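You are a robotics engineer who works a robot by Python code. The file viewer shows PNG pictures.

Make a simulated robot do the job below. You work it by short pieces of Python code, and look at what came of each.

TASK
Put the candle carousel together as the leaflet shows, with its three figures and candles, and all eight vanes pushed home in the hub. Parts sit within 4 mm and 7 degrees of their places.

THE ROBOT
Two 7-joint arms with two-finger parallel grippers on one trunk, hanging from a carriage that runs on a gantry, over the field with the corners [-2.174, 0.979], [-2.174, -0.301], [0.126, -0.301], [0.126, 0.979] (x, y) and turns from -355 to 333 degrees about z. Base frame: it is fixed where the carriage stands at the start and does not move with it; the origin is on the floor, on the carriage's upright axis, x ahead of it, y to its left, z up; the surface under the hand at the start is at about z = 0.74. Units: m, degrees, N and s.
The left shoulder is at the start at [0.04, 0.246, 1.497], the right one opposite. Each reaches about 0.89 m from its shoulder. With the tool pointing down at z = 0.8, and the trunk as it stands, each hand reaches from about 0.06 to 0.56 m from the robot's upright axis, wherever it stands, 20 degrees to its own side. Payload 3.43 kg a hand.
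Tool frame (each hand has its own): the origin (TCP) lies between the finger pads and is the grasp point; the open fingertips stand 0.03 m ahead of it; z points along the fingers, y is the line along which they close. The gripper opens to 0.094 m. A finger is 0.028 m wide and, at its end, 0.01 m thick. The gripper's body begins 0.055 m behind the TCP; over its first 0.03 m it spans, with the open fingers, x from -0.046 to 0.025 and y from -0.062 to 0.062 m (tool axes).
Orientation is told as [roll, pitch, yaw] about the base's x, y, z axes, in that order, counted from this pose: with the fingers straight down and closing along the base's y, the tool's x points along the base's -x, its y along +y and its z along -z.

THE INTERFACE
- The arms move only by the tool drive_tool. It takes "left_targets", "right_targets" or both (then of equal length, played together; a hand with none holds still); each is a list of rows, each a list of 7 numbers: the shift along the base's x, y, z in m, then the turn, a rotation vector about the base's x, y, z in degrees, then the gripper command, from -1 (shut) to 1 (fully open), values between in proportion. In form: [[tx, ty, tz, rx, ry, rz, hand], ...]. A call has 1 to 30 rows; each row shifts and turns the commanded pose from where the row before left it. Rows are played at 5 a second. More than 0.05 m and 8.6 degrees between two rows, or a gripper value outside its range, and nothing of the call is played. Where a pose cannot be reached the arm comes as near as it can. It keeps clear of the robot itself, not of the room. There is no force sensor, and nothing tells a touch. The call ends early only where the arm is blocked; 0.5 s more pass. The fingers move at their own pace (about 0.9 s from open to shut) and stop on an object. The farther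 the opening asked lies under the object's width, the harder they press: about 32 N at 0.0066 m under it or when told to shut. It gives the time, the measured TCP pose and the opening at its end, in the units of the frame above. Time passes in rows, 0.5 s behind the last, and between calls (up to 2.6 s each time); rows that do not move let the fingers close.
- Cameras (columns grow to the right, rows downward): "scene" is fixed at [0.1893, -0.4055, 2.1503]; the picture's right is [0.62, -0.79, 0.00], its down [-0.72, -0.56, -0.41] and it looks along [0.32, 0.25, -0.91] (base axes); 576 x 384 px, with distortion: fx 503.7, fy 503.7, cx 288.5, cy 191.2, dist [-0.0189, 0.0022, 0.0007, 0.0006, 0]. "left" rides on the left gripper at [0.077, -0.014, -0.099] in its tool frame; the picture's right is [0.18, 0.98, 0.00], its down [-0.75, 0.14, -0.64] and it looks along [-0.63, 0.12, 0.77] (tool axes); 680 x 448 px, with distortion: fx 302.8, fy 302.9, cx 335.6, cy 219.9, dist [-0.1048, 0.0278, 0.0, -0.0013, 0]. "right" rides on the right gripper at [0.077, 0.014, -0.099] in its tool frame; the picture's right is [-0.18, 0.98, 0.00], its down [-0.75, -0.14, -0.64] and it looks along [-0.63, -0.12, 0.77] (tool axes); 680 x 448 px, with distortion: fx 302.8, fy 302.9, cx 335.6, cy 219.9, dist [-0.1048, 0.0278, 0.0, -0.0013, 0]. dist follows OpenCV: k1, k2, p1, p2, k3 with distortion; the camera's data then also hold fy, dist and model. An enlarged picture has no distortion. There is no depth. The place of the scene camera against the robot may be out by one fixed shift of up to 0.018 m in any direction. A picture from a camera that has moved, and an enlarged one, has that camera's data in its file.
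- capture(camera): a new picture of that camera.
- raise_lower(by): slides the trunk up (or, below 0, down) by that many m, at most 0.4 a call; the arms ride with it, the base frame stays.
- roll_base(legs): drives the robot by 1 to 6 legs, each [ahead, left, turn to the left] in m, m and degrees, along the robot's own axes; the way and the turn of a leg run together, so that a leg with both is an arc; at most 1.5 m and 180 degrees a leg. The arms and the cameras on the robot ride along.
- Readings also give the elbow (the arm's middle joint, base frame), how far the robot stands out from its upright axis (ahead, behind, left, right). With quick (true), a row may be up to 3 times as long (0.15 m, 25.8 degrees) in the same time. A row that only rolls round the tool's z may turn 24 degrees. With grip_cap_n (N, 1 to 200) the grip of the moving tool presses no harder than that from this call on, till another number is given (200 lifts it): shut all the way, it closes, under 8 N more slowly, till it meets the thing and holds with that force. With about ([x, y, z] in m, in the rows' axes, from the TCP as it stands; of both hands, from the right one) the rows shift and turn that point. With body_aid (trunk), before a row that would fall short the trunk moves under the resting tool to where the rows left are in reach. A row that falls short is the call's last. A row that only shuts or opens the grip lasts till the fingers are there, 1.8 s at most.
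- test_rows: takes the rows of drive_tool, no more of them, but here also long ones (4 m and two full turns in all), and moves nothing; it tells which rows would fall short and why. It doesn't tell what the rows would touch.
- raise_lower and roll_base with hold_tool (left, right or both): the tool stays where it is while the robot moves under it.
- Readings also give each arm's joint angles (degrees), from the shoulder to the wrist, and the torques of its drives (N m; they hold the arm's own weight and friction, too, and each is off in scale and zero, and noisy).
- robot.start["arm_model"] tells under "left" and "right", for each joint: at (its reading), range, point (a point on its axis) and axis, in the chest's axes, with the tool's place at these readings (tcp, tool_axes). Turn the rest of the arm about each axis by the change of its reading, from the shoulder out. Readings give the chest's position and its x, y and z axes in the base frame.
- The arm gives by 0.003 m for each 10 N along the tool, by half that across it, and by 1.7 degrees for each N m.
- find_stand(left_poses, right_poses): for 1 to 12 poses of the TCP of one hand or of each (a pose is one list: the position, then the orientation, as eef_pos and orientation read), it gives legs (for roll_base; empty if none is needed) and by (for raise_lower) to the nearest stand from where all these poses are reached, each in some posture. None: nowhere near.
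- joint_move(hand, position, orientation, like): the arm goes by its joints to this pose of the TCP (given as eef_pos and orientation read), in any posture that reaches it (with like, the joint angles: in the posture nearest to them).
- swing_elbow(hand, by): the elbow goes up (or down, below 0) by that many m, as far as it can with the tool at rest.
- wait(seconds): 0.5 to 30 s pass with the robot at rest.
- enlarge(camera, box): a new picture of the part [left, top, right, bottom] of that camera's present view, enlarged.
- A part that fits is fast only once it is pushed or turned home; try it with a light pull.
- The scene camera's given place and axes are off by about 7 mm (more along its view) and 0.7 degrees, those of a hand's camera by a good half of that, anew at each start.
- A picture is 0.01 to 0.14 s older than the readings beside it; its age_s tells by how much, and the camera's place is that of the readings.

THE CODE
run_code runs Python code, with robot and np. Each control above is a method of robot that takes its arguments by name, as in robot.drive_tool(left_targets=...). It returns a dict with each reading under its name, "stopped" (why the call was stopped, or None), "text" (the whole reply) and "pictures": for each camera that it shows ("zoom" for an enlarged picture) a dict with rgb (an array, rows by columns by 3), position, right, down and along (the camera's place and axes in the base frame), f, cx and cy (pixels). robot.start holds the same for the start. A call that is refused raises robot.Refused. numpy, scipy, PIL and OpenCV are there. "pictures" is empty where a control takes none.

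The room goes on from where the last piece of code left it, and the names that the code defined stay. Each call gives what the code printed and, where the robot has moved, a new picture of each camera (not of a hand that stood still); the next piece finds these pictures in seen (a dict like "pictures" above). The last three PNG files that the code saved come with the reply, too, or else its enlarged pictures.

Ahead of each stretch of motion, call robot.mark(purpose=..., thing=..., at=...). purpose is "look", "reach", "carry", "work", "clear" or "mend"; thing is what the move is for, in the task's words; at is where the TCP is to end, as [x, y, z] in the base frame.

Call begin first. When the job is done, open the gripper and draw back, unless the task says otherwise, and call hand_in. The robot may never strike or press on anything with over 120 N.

Request:
begin()

```text
The code runs in /workdir/runs/start0.
clock: 0.0
left_eef_pos: [0.4897, 0.2021, 1.0028]
left_orientation: [0.0, 0.0, 0.0]
left_opening: 0.0942
left_joint angles: [10.0, -0.9, -5.5, 88.6, 0.3, -98.6, 5.3]
left_joint torques: [12.64, -2.14, 0.64, 5.89, -0.07, 0.05, -0.19]
left_elbow: [0.1284, 0.2393, 1.1658]
right_eef_pos: [0.563, -0.1832, 1.0532]
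right_orientation: [-0.2, 0.0, 0.0]
right_opening: 0.094
right_joint angles: [23.9, -2.7, -6.9, 77.8, 1.6, -101.8, 5.8]
right_joint torques: [18.34, -2.1, -0.47, 9.66, -0.11, 0.05, -0.31]
right_elbow: [0.2082, -0.228, 1.1978]
trunk travel left (down, up): [-0.65, 0.131]
robot x, y, heading: [-0.0, 0.0003, 0.1]
stands out: [0.609, 0.094, 0.304, 0.306]
chest position: [-0.0005, 0.0001, 1.4958]
chest axes: [[1.0, 0.0, 0.0], [0.0, 1.0, 0.0], [0.0, 0.0, 1.0]]
at 0 s; pictures: scene, right, left
```

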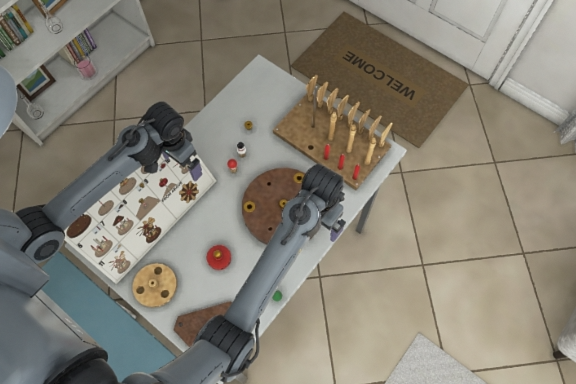

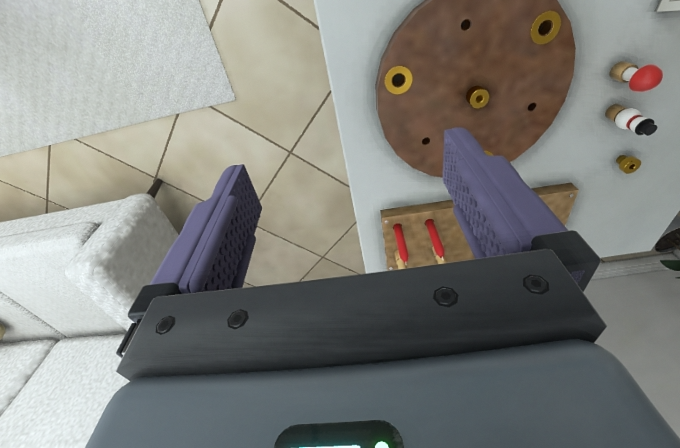

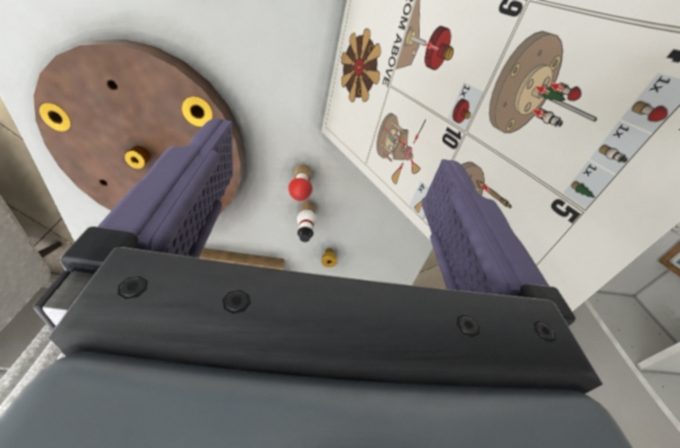

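```python
from PIL import Image
print(robot.start.keys())
for k,v in robot.start['pictures'].items():
    print(k,{a:b for a,b in v.items() if a!='rgb'})
print(robot.start['arm_model'])
r=robot.enlarge(camera='scene',box=[50,140,230,300])
print(r['text'])
Image.fromarray(r['pictures']['zoom']['rgb']).save('a.png')
r=robot.enlarge(camera='scene',box=[260,60,420,200])
Image.fromarray(r['pictures']['zoom']['rgb']).save('b.png')
r=robot.enlarge(camera='scene',box=[120,220,320,370])
Image.fromarray(r['pictures']['zoom']['rgb']).save('c.png')
```

```text
dict_keys(['stopped', 'text', 'clock', 'left_eef_pos', 'left_orientation', 'left_opening', 'left_joint angles', 'left_joint torques', 'left_elbow', 'right_eef_pos', 'right_orientation', 'right_opening', 'right_joint angles', 'right_joint torques', 'right_elbow', 'trunk travel left (down, up)', 'robot x, y, heading', 'stands out', 'chest position', 'chest axes', 'pictures', 'arm_model'])
scene {'position': array([ 0.1893, -0.4055,  2.1503]), 'right': array([ 0.6178, -0.7864,  0.    ]), 'down': array([-0.7169, -0.5632, -0.4109]), 'along': array([ 0.3231,  0.2539, -0.9117]), 'f': 503.7, 'cx': 288.5, 'cy': 191.2, 'fy': 503.7, 'dist': array([-0.0189,  0.0022,  0.0007,  0.0006,  0.    ]), 'model': 'radial', 'age_s': 0.07}
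right {'position': array([ 0.4844, -0.1695,  1.1523]), 'right': array([1.854e-01, 9.826e-01, 3.000e-04]), 'down': array([ 0.7534, -0.1424,  0.642 ]), 'along': array([ 0.631 , -0.1188, -0.7667]), 'f': 302.8, 'cx': 335.6, 'cy': 219.9, 'fy': 302.9, 'dist': array([-0.1048,  0.0278,  0.    , -0.0013,  0.    ]), 'model': 'radial', 'age_s': 0.044}
left {'position': array([0.4129, 0.1889, 1.1016]), 'right': array([-0.1849,  0.9828,  0.001 ]), 'down': array([0.7541, 0.1411, 0.6414]), 'along': array([ 0.6303,  0.1194, -0.7672]), 'f': 302.8, 'cx': 335.6, 'cy': 219.9, 'fy': 302.9, 'dist': array([-0.1048,  0.0278,  0.    , -0.0013,  0.    ]), 'model': 'radial', 'age_s': 0.018}
{'left': {'at': [10.0, -0.92, -5.49, 88.58, 0.3, -98.63, 5.26], 'range': [[-66.0, 170.0], [-23.0, 147.0], [-147.0, 147.0], [2.0, 144.0], [-84.0, 84.0], [-115.0, 115.0], [-172.0, 172.0]], 'point': [[0.04, 0.1732, 0.0], [0.04, 0.2462, 0.0], [0.0576, 0.2445, -0.1001], [0.1295, 0.2377, -0.3281], [0.4127, 0.2101, -0.3166], [0.4896, 0.203, -0.3049], [0.4896, 0.203, -0.3599]], 'axis': [[0.0, -1.0, 0.0], [0.9848, 0.0, 0.1737], [-0.1736, 0.0161, 0.9847], [-0.097, -0.9953, -0.0008], [-0.1493, 0.0138, 0.9887], [-0.0917, -0.9958, 0.0], [0.0001, 0.0, 1.0]], 'slides': [False, False, False, False, False, False, False], 'tcp': [0.4896, 0.203, -0.4949], 'tool_axes': [[-1.0, 0.0001, 0.0001], [0.0001, 1.0, 0.0], [-0.0001, 0.0, -1.0]]}, 'right': {'at': [23.92, -2.7, -6.88, 77.78, 1.61, -101.84, 5.8], 'range': [[-66.0, 170.0], [-23.0, 147.0], [-147.0, 147.0], [2.0, 144.0], [-84.0, 84.0], [-115.0, 115.0], [-172.0, 172.0]], 'point': [[0.04, -0.1732, 0.0], [0.04, -0.2462, 0.0], [0.0812, -0.2414, -0.0928], [0.2055, -0.2265, -0.2966], [0.4866, -0.1899, -0.2691], [0.5627, -0.1822, -0.2531], [0.5627, -0.1822, -0.3081]], 'axis': [[0.0, -1.0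, 0.0], [-0.9141, 0.0, -0.4054], [0.405, 0.0471, -0.9131], [0.1285, -0.9917, 0.0058], [0.2042, 0.0207, -0.9787], [0.1011, -0.9949, 0.0], [0.0, 0.0, -1.0]], 'slides': [False, False, False, False, False, False, False], 'tcp': [0.5627, -0.1822, -0.4431], 'tool_axes': [[-1.0, 0.0, 0.0], [0.0, 1.0, 0.0], [0.0, 0.0, -1.0]]}}
2.39 times; it has an f, cx and cy of its own
at 0 s; pictures: a.png, b.png, c.png
```

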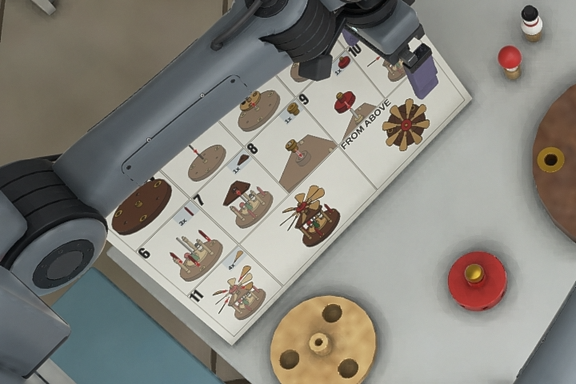

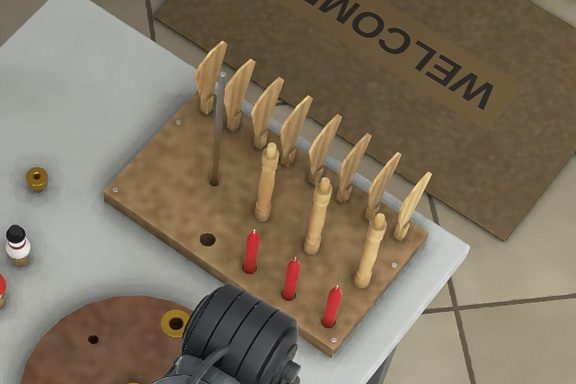

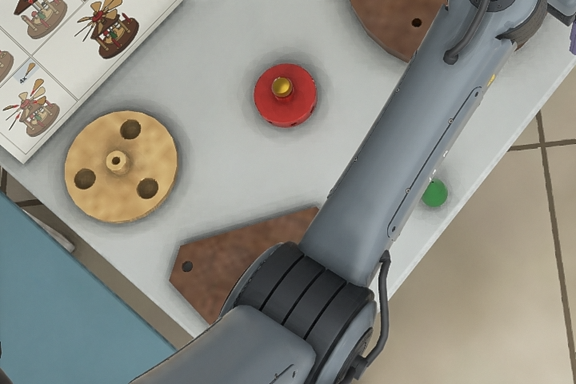

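```python
def zoom(cam,box,name=None,rot=0,scale=None):
    r=robot.enlarge(camera=cam,box=box)
    p=r['pictures']['zoom']
    if name:
        im=Image.fromarray(p['rgb'])
        if scale: im=im.resize((int(im.width*scale),int(im.height*scale)),Image.LANCZOS)
        if rot: im=im.rotate(rot,expand=True,resample=Image.BICUBIC)
        im.save(name)
    return p
p=zoom('left',[440,0,680,200],'a.png',rot=-110,scale=1.5)
p=zoom('left',[320,0,520,220],'b.png',rot=-110,scale=1.5)
p=zoom('scene',[70,185,175,285],'c.png',rot=-45,scale=2)
```

```text
at 0 s; pictures: a.png, b.png, c.png
```

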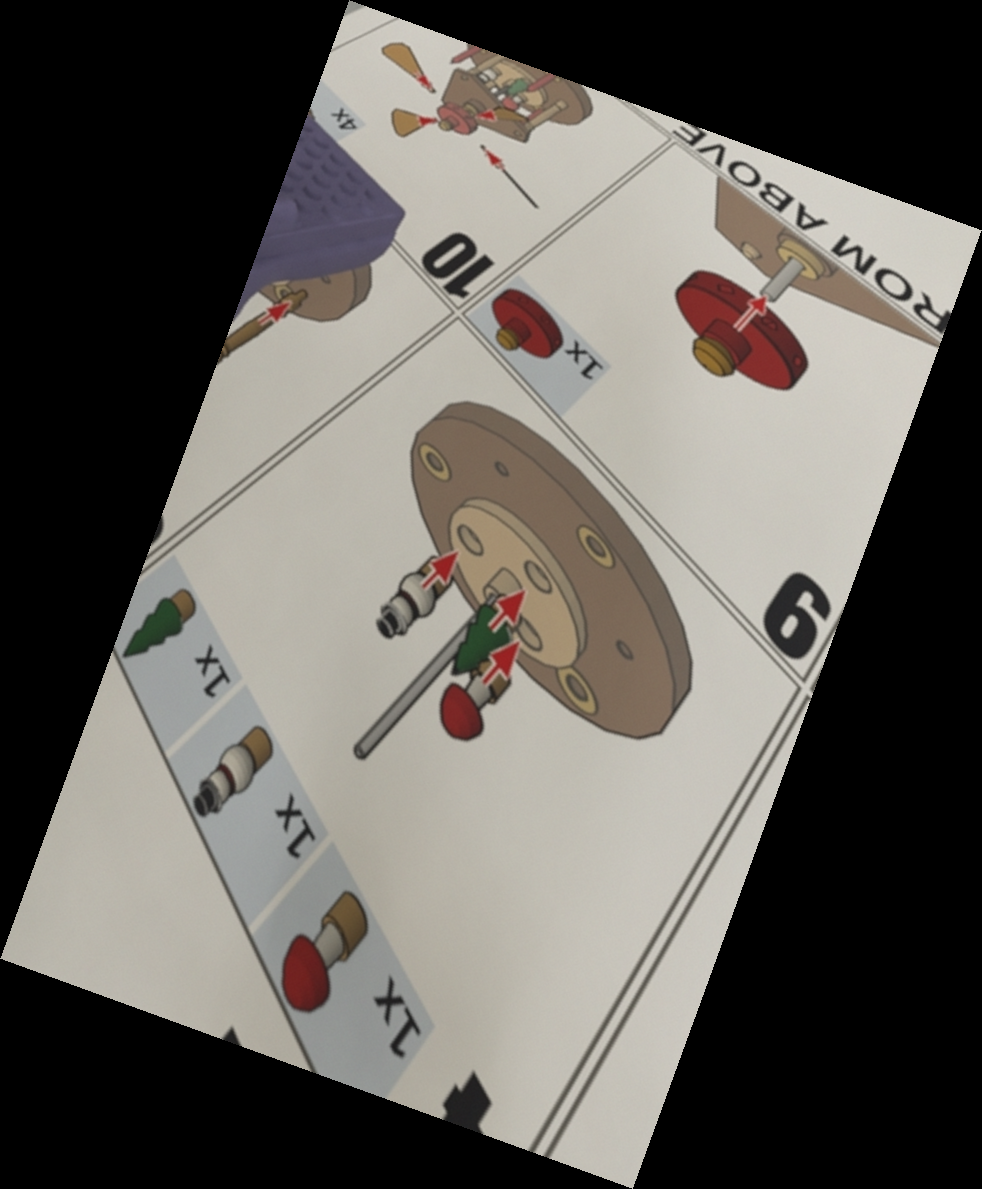

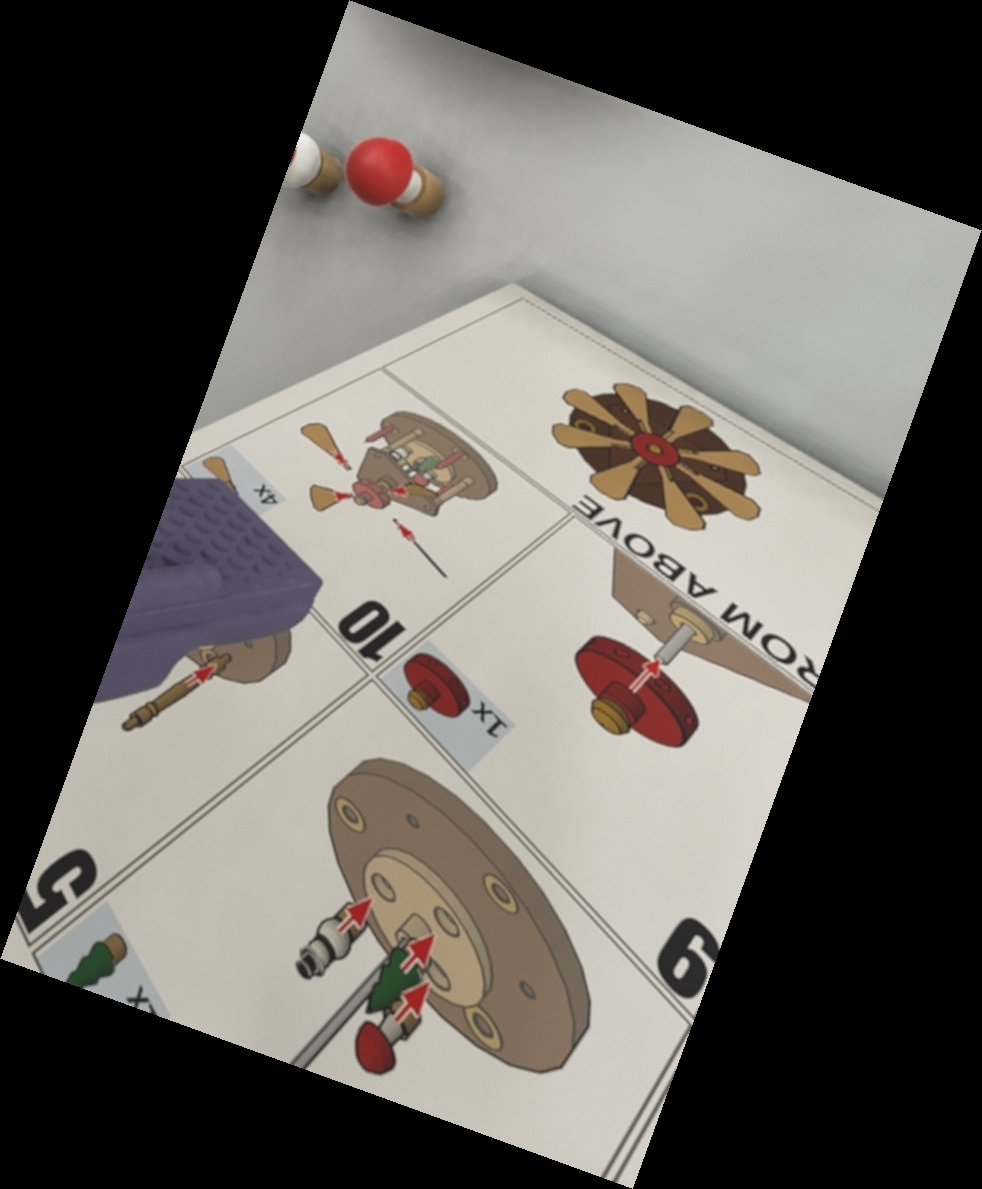

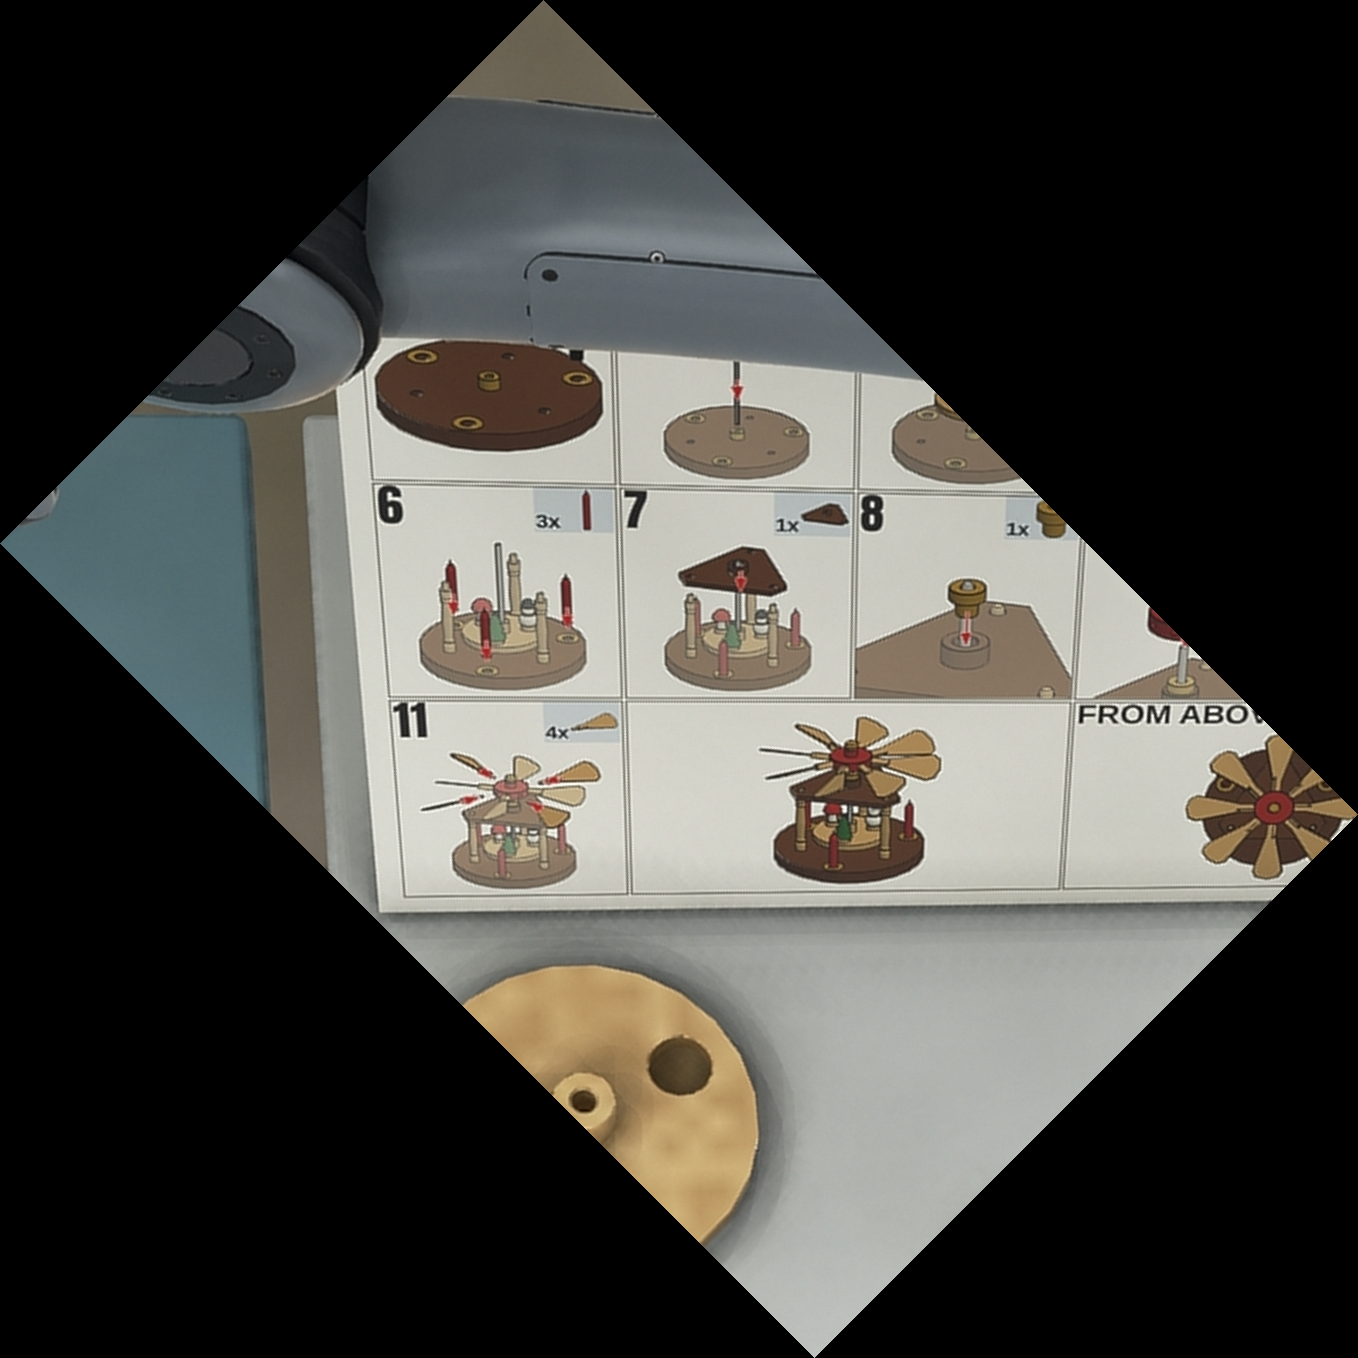

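```python
p=zoom('scene',[125,195,185,245],'a.png',rot=-45,scale=2)
p=zoom('scene',[150,165,215,215],'b.png',rot=-45,scale=2)
p=zoom('scene',[90,230,150,280],'c.png',rot=-45,scale=2)
```

```text
at 0 s; pictures: a.png, b.png, c.png
```

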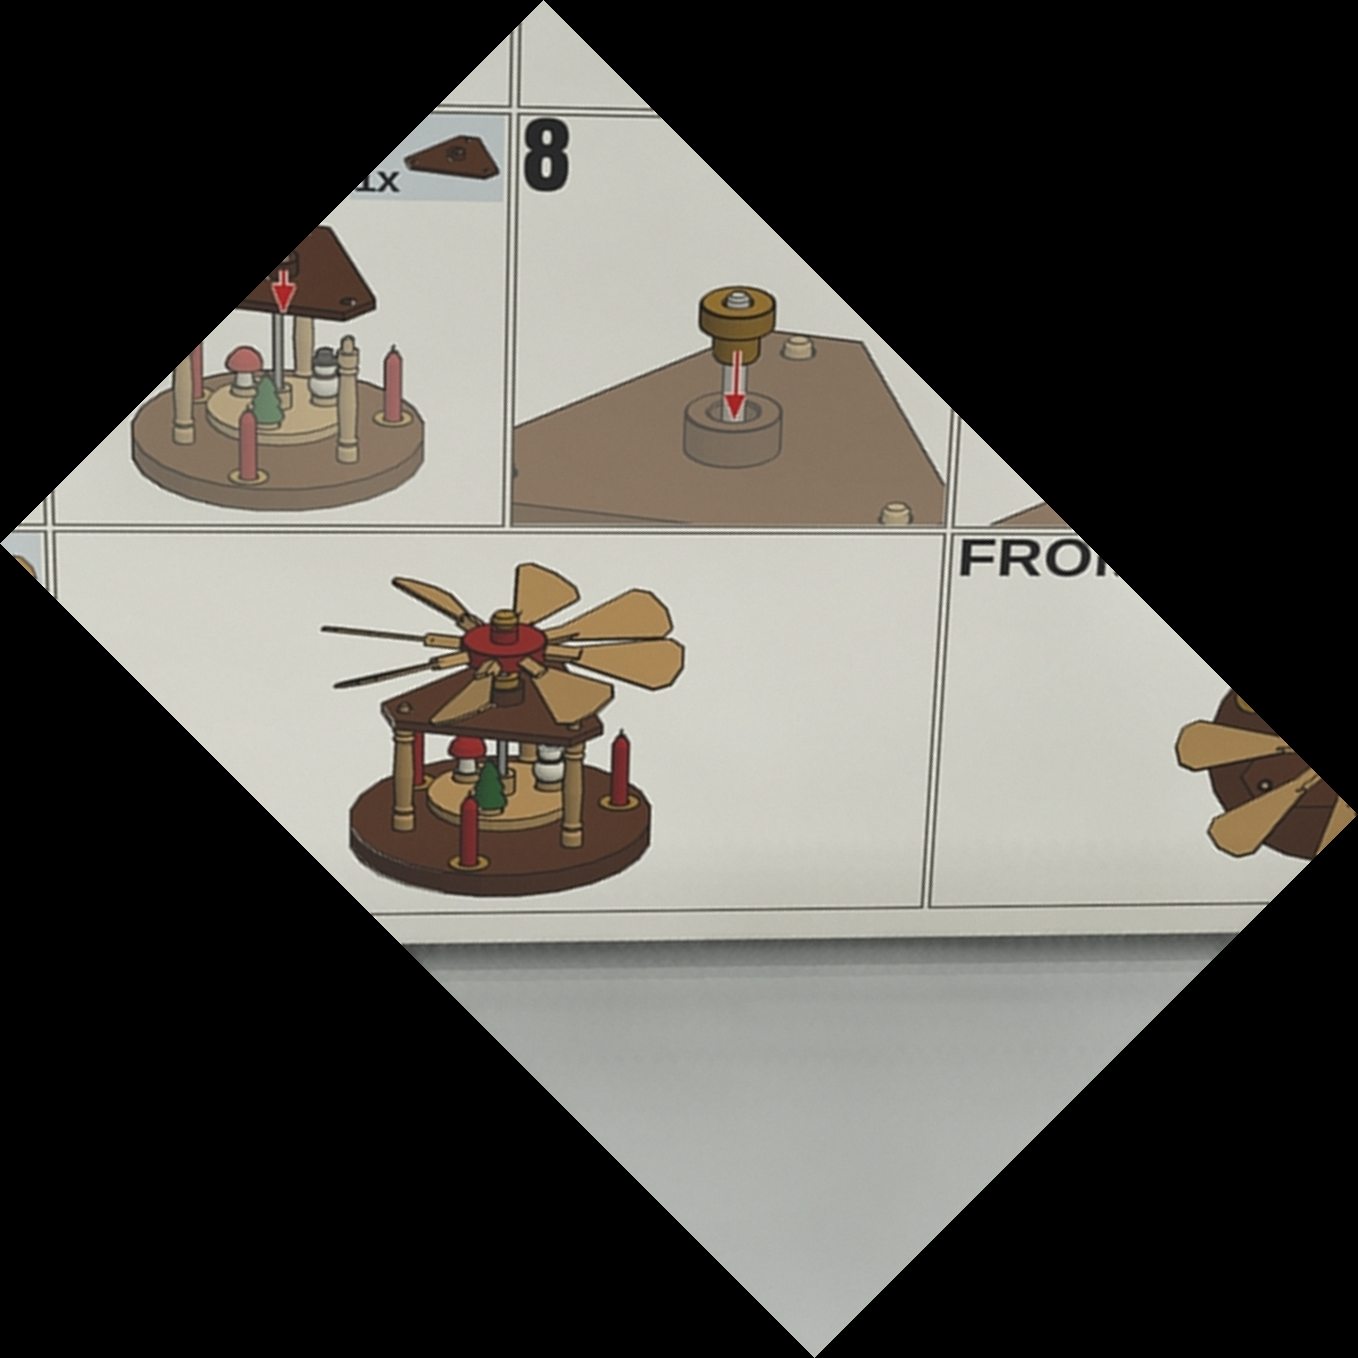

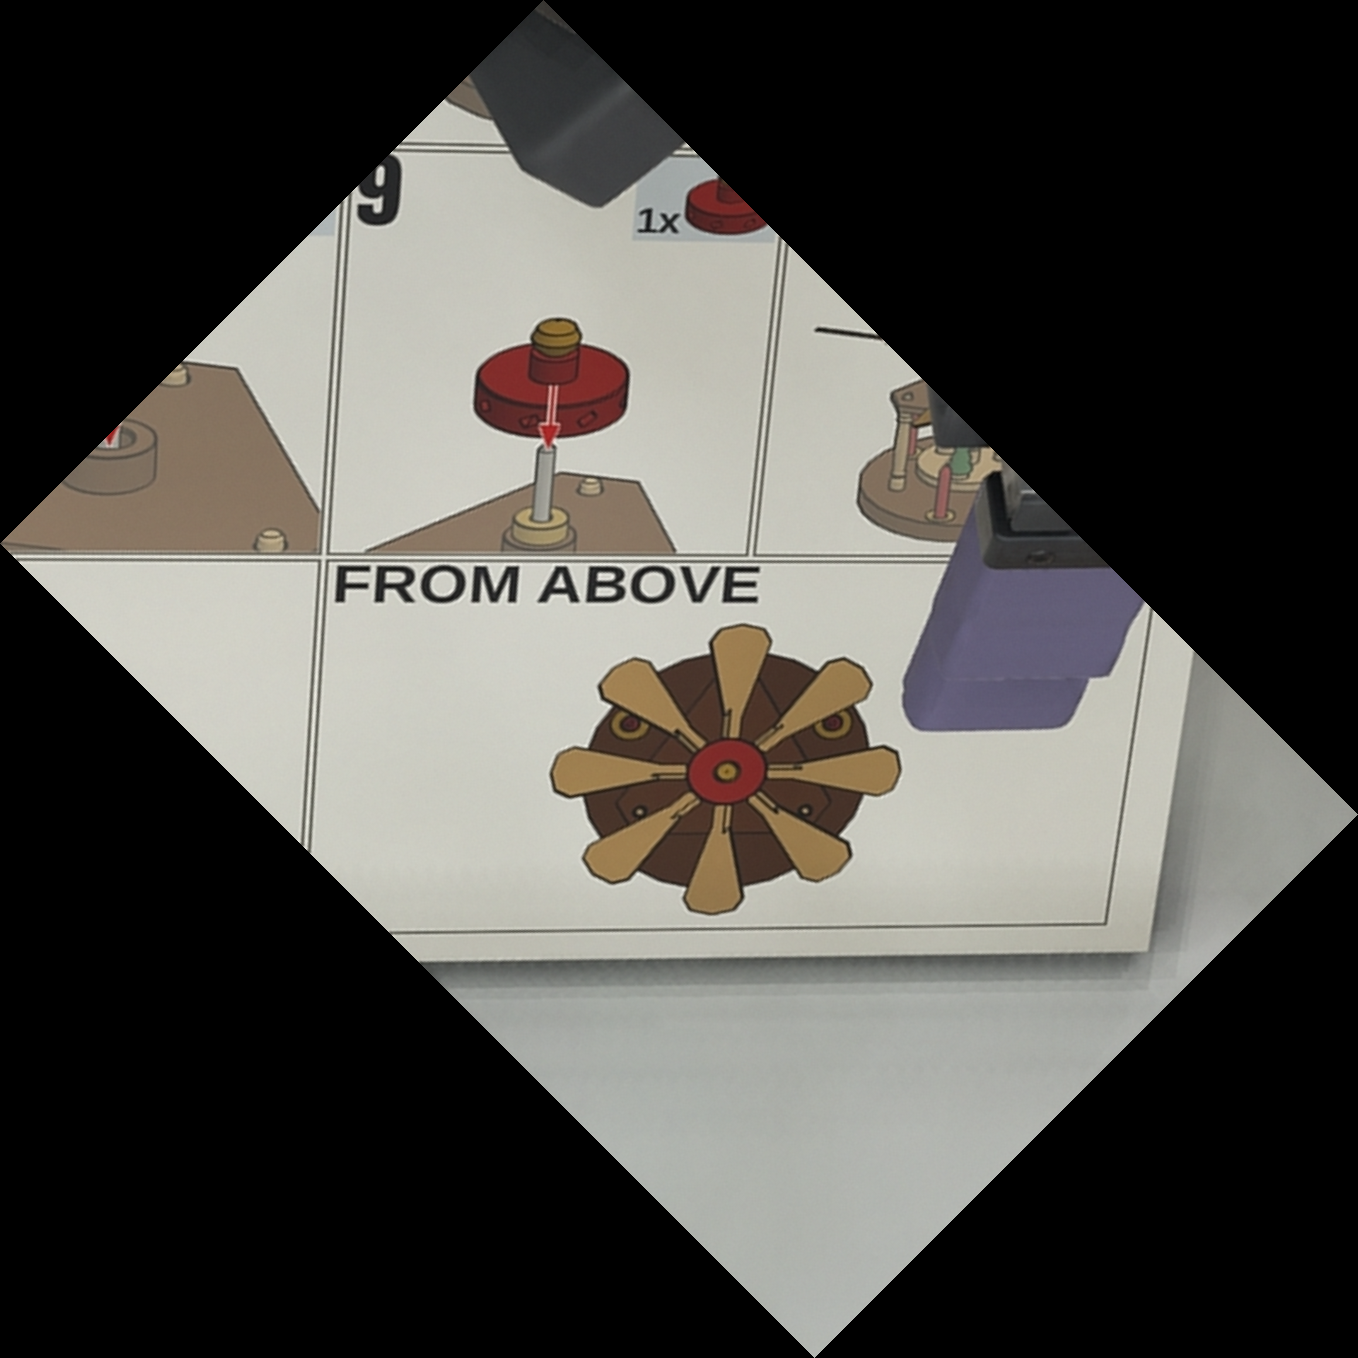

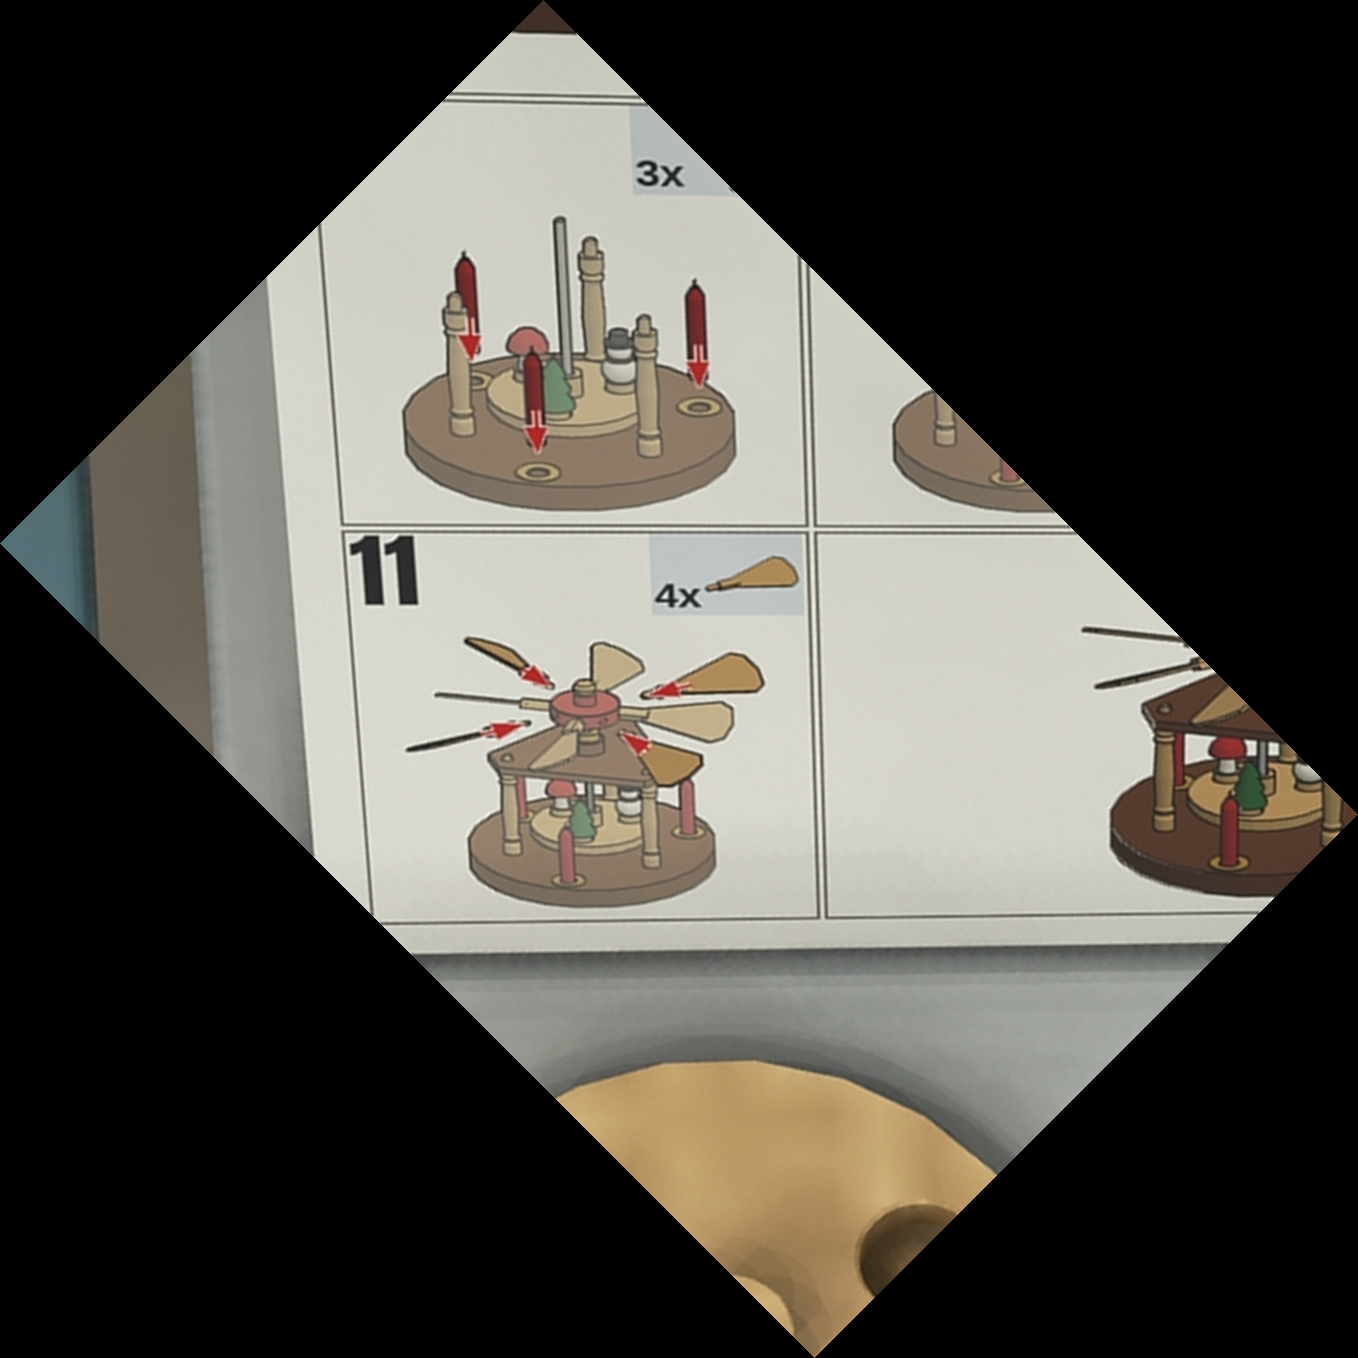

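```python
p=zoom('scene',[290,70,386,134],'a.png',scale=2)
p=zoom('scene',[310,110,406,184],'b.png',scale=2)
p=zoom('scene',[190,110,300,190],'c.png',scale=2)
```

```text
at 0 s; pictures: a.png, b.png, c.png
```

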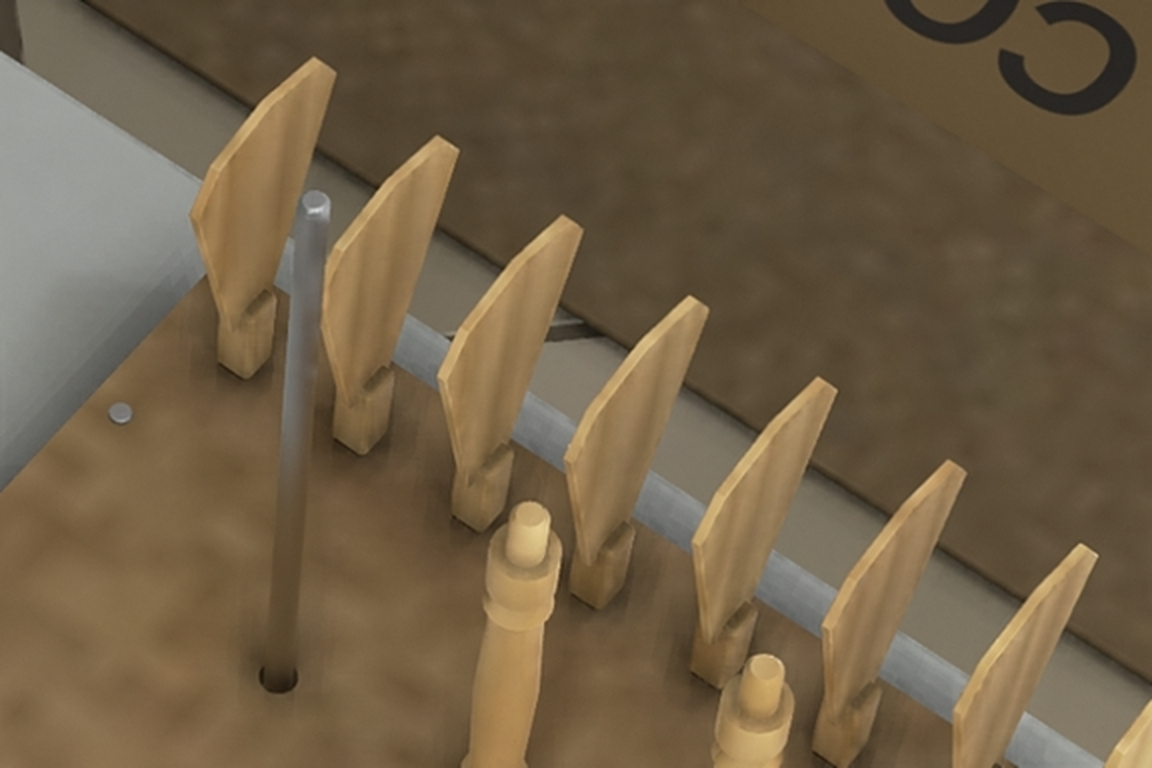

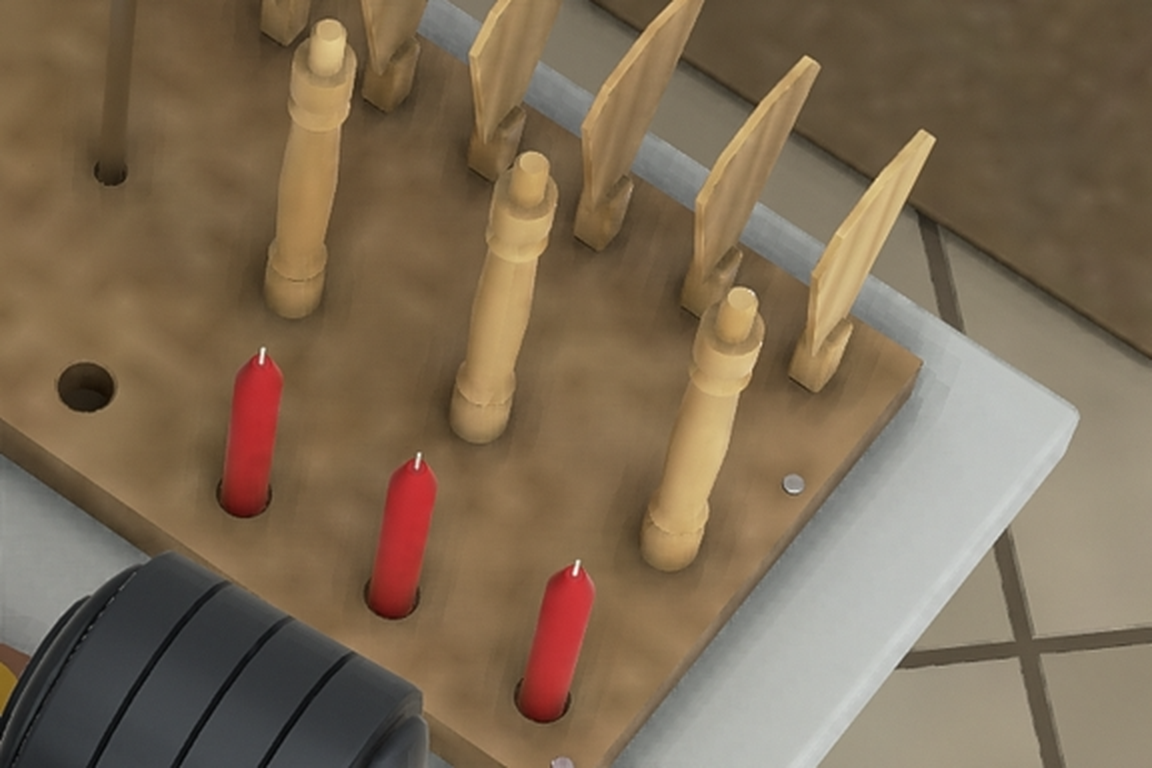

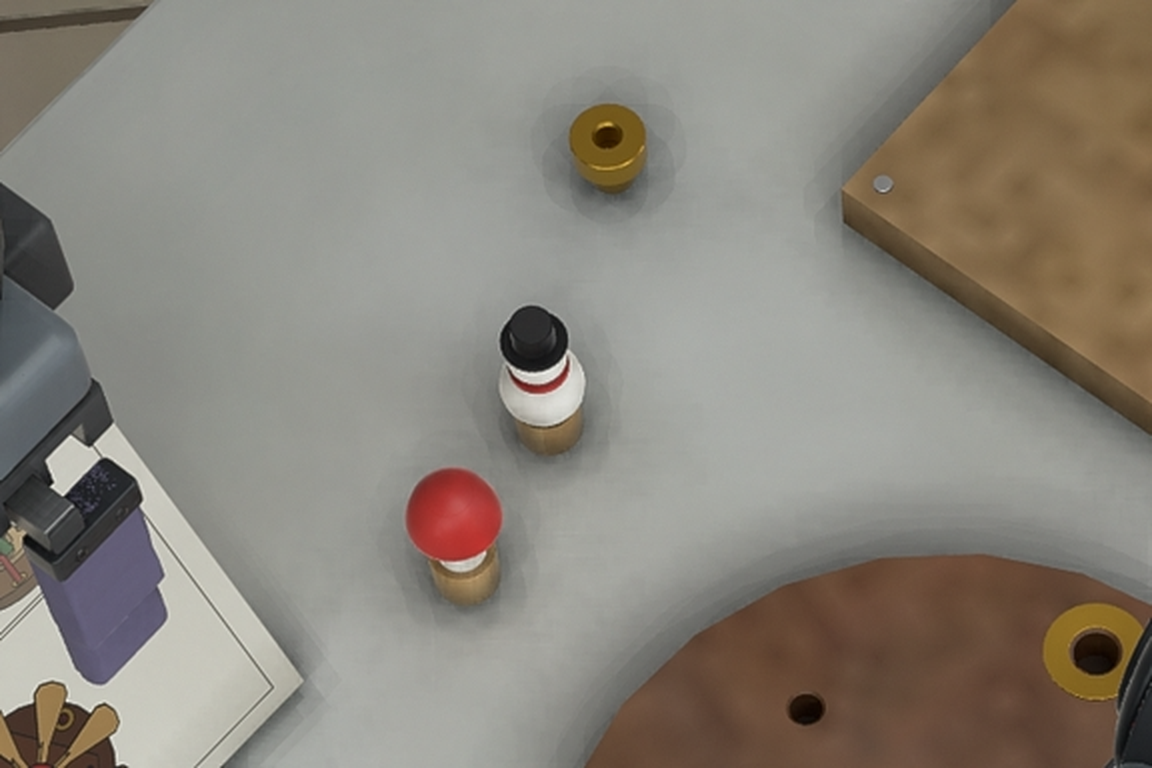

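```python
import cv2, pickle
from scipy.spatial.transform import Rotation as Rot
from scipy.optimize import least_squares
np.set_printoptions(precision=4,suppress=True,linewidth=160)
print({a:b for a,b in p.items() if a!='rgb'}, p['rgb'].shape)
def ray(p,u,v):
    fy=p.get('fy',p['f'])
    if 'dist' in p and p['dist'] is not None and np.any(p['dist']):
        K=np.array([[p['f'],0,p['cx']],[0,fy,p['cy']],[0,0,1]])
        xy=cv2.undistortPointsIter(np.array([[[u,v]]],float),K,np.array(p['dist'],float),None,None,(3,100,1e-10))[0,0]
    else: xy=[(u-p['cx'])/p['f'],(v-p['cy'])/fy]
    d=xy[0]*np.array(p['right'])+xy[1]*np.array(p['down'])+np.array(p['along'])
    return np.array(p['position']),d/np.linalg.norm(d)
def onz(p,u,v,z):
    o,d=ray(p,u,v); return o+d*(z-o[2])/d[2]
def proj(p,X):
    X=np.atleast_2d(X)-p['position']
    x=X@p['right']/(X@p['along']); y=X@p['down']/(X@p['along'])
    if 'dist' in p and p['dist'] is not None:
        k1,k2,p1,p2,k3=p['dist']; r2=x*x+y*y; c=1+k1*r2+k2*r2*r2+k3*r2**3
        x,y=x*c+2*p1*x*y+p2*(r2+2*x*x), y*c+p1*(r2+2*y*y)+2*p2*x*y
    return np.squeeze(np.c_[p['f']*x+p['cx'],p.get('fy',p['f'])*y+p['cy']])
def tri(rays):
    A=np.zeros((3,3));b=np.zeros(3)
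    for o,d in rays:
        M=np.eye(3)-np.outer(d,d);A+=M;b+=M@o
    X=np.linalg.solve(A,b)
    return X,[np.linalg.norm(np.cross(X-o,d)) for o,d in rays]
S0=robot.start['pictures']
sc=S0['scene']
for n,(u,v,z) in dict(tableFL=(258,55,.74),tableFR=(407,149,.74),tableNR=(200,368,.74),plat=(155,284,.755),hub=(219,257,.77),tree=(277,296,.76),mush=(232,168,.74),snow=(241,154,.74),bush=(249,127,.74),base=(278,206,.76),rackNL=(273,130,.76),rackNR=(357,185,.76),rackFR=(391,146,.76),shaft=(313,126,.76),roofc=(180,320,.75),leaf1=(116,283,.74),leaf2=(216,181,.74)).items():
    print(n,onz(sc,u,v,z))
p=zoom('right',[360,0,680,220],'a.png',scale=1.7)
p=zoom('left',[20,30,340,280],'b.png',scale=1.7)
p=zoom('right',[370,170,590,290],'c.png',scale=1.7)
```

```text
{'position': array([ 0.1893, -0.4055,  2.1503]), 'right': array([ 0.6178, -0.7864,  0.    ]), 'down': array([-0.7169, -0.5632, -0.4109]), 'along': array([ 0.3231,  0.2539, -0.9117]), 'f': 2414.7, 'cx': 496.8, 'cy': 389.7, 'age_s': 0.07} (384, 576, 3)
tableFL [1.0348 0.3949 0.74  ]
tableFR [ 1.0393 -0.219   0.74  ]
tableNR [ 0.1386 -0.146   0.74  ]
plat [0.227  0.1016 0.755 ]
hub [0.3953 0.0075 0.77  ]
tree [ 0.412  -0.1899  0.76  ]
mush [0.6424 0.176  0.74  ]
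snow [0.6978 0.1861 0.74  ]
bush [0.7901 0.2304 0.74  ]
base [ 0.6245 -0.0236  0.76  ]
rackNL [0.8205 0.1537 0.76  ]
rackNR [ 0.8272 -0.1695  0.76  ]
rackFR [ 1.0051 -0.1761  0.76  ]
shaft [0.9116 0.0619 0.76  ]
roofc [ 0.1977 -0.0207  0.75  ]
leaf1 [0.1605 0.1965 0.74  ]
leaf2 [0.5775 0.1855 0.74  ]
at 0 s; pictures: a.png, b.png, c.png
```

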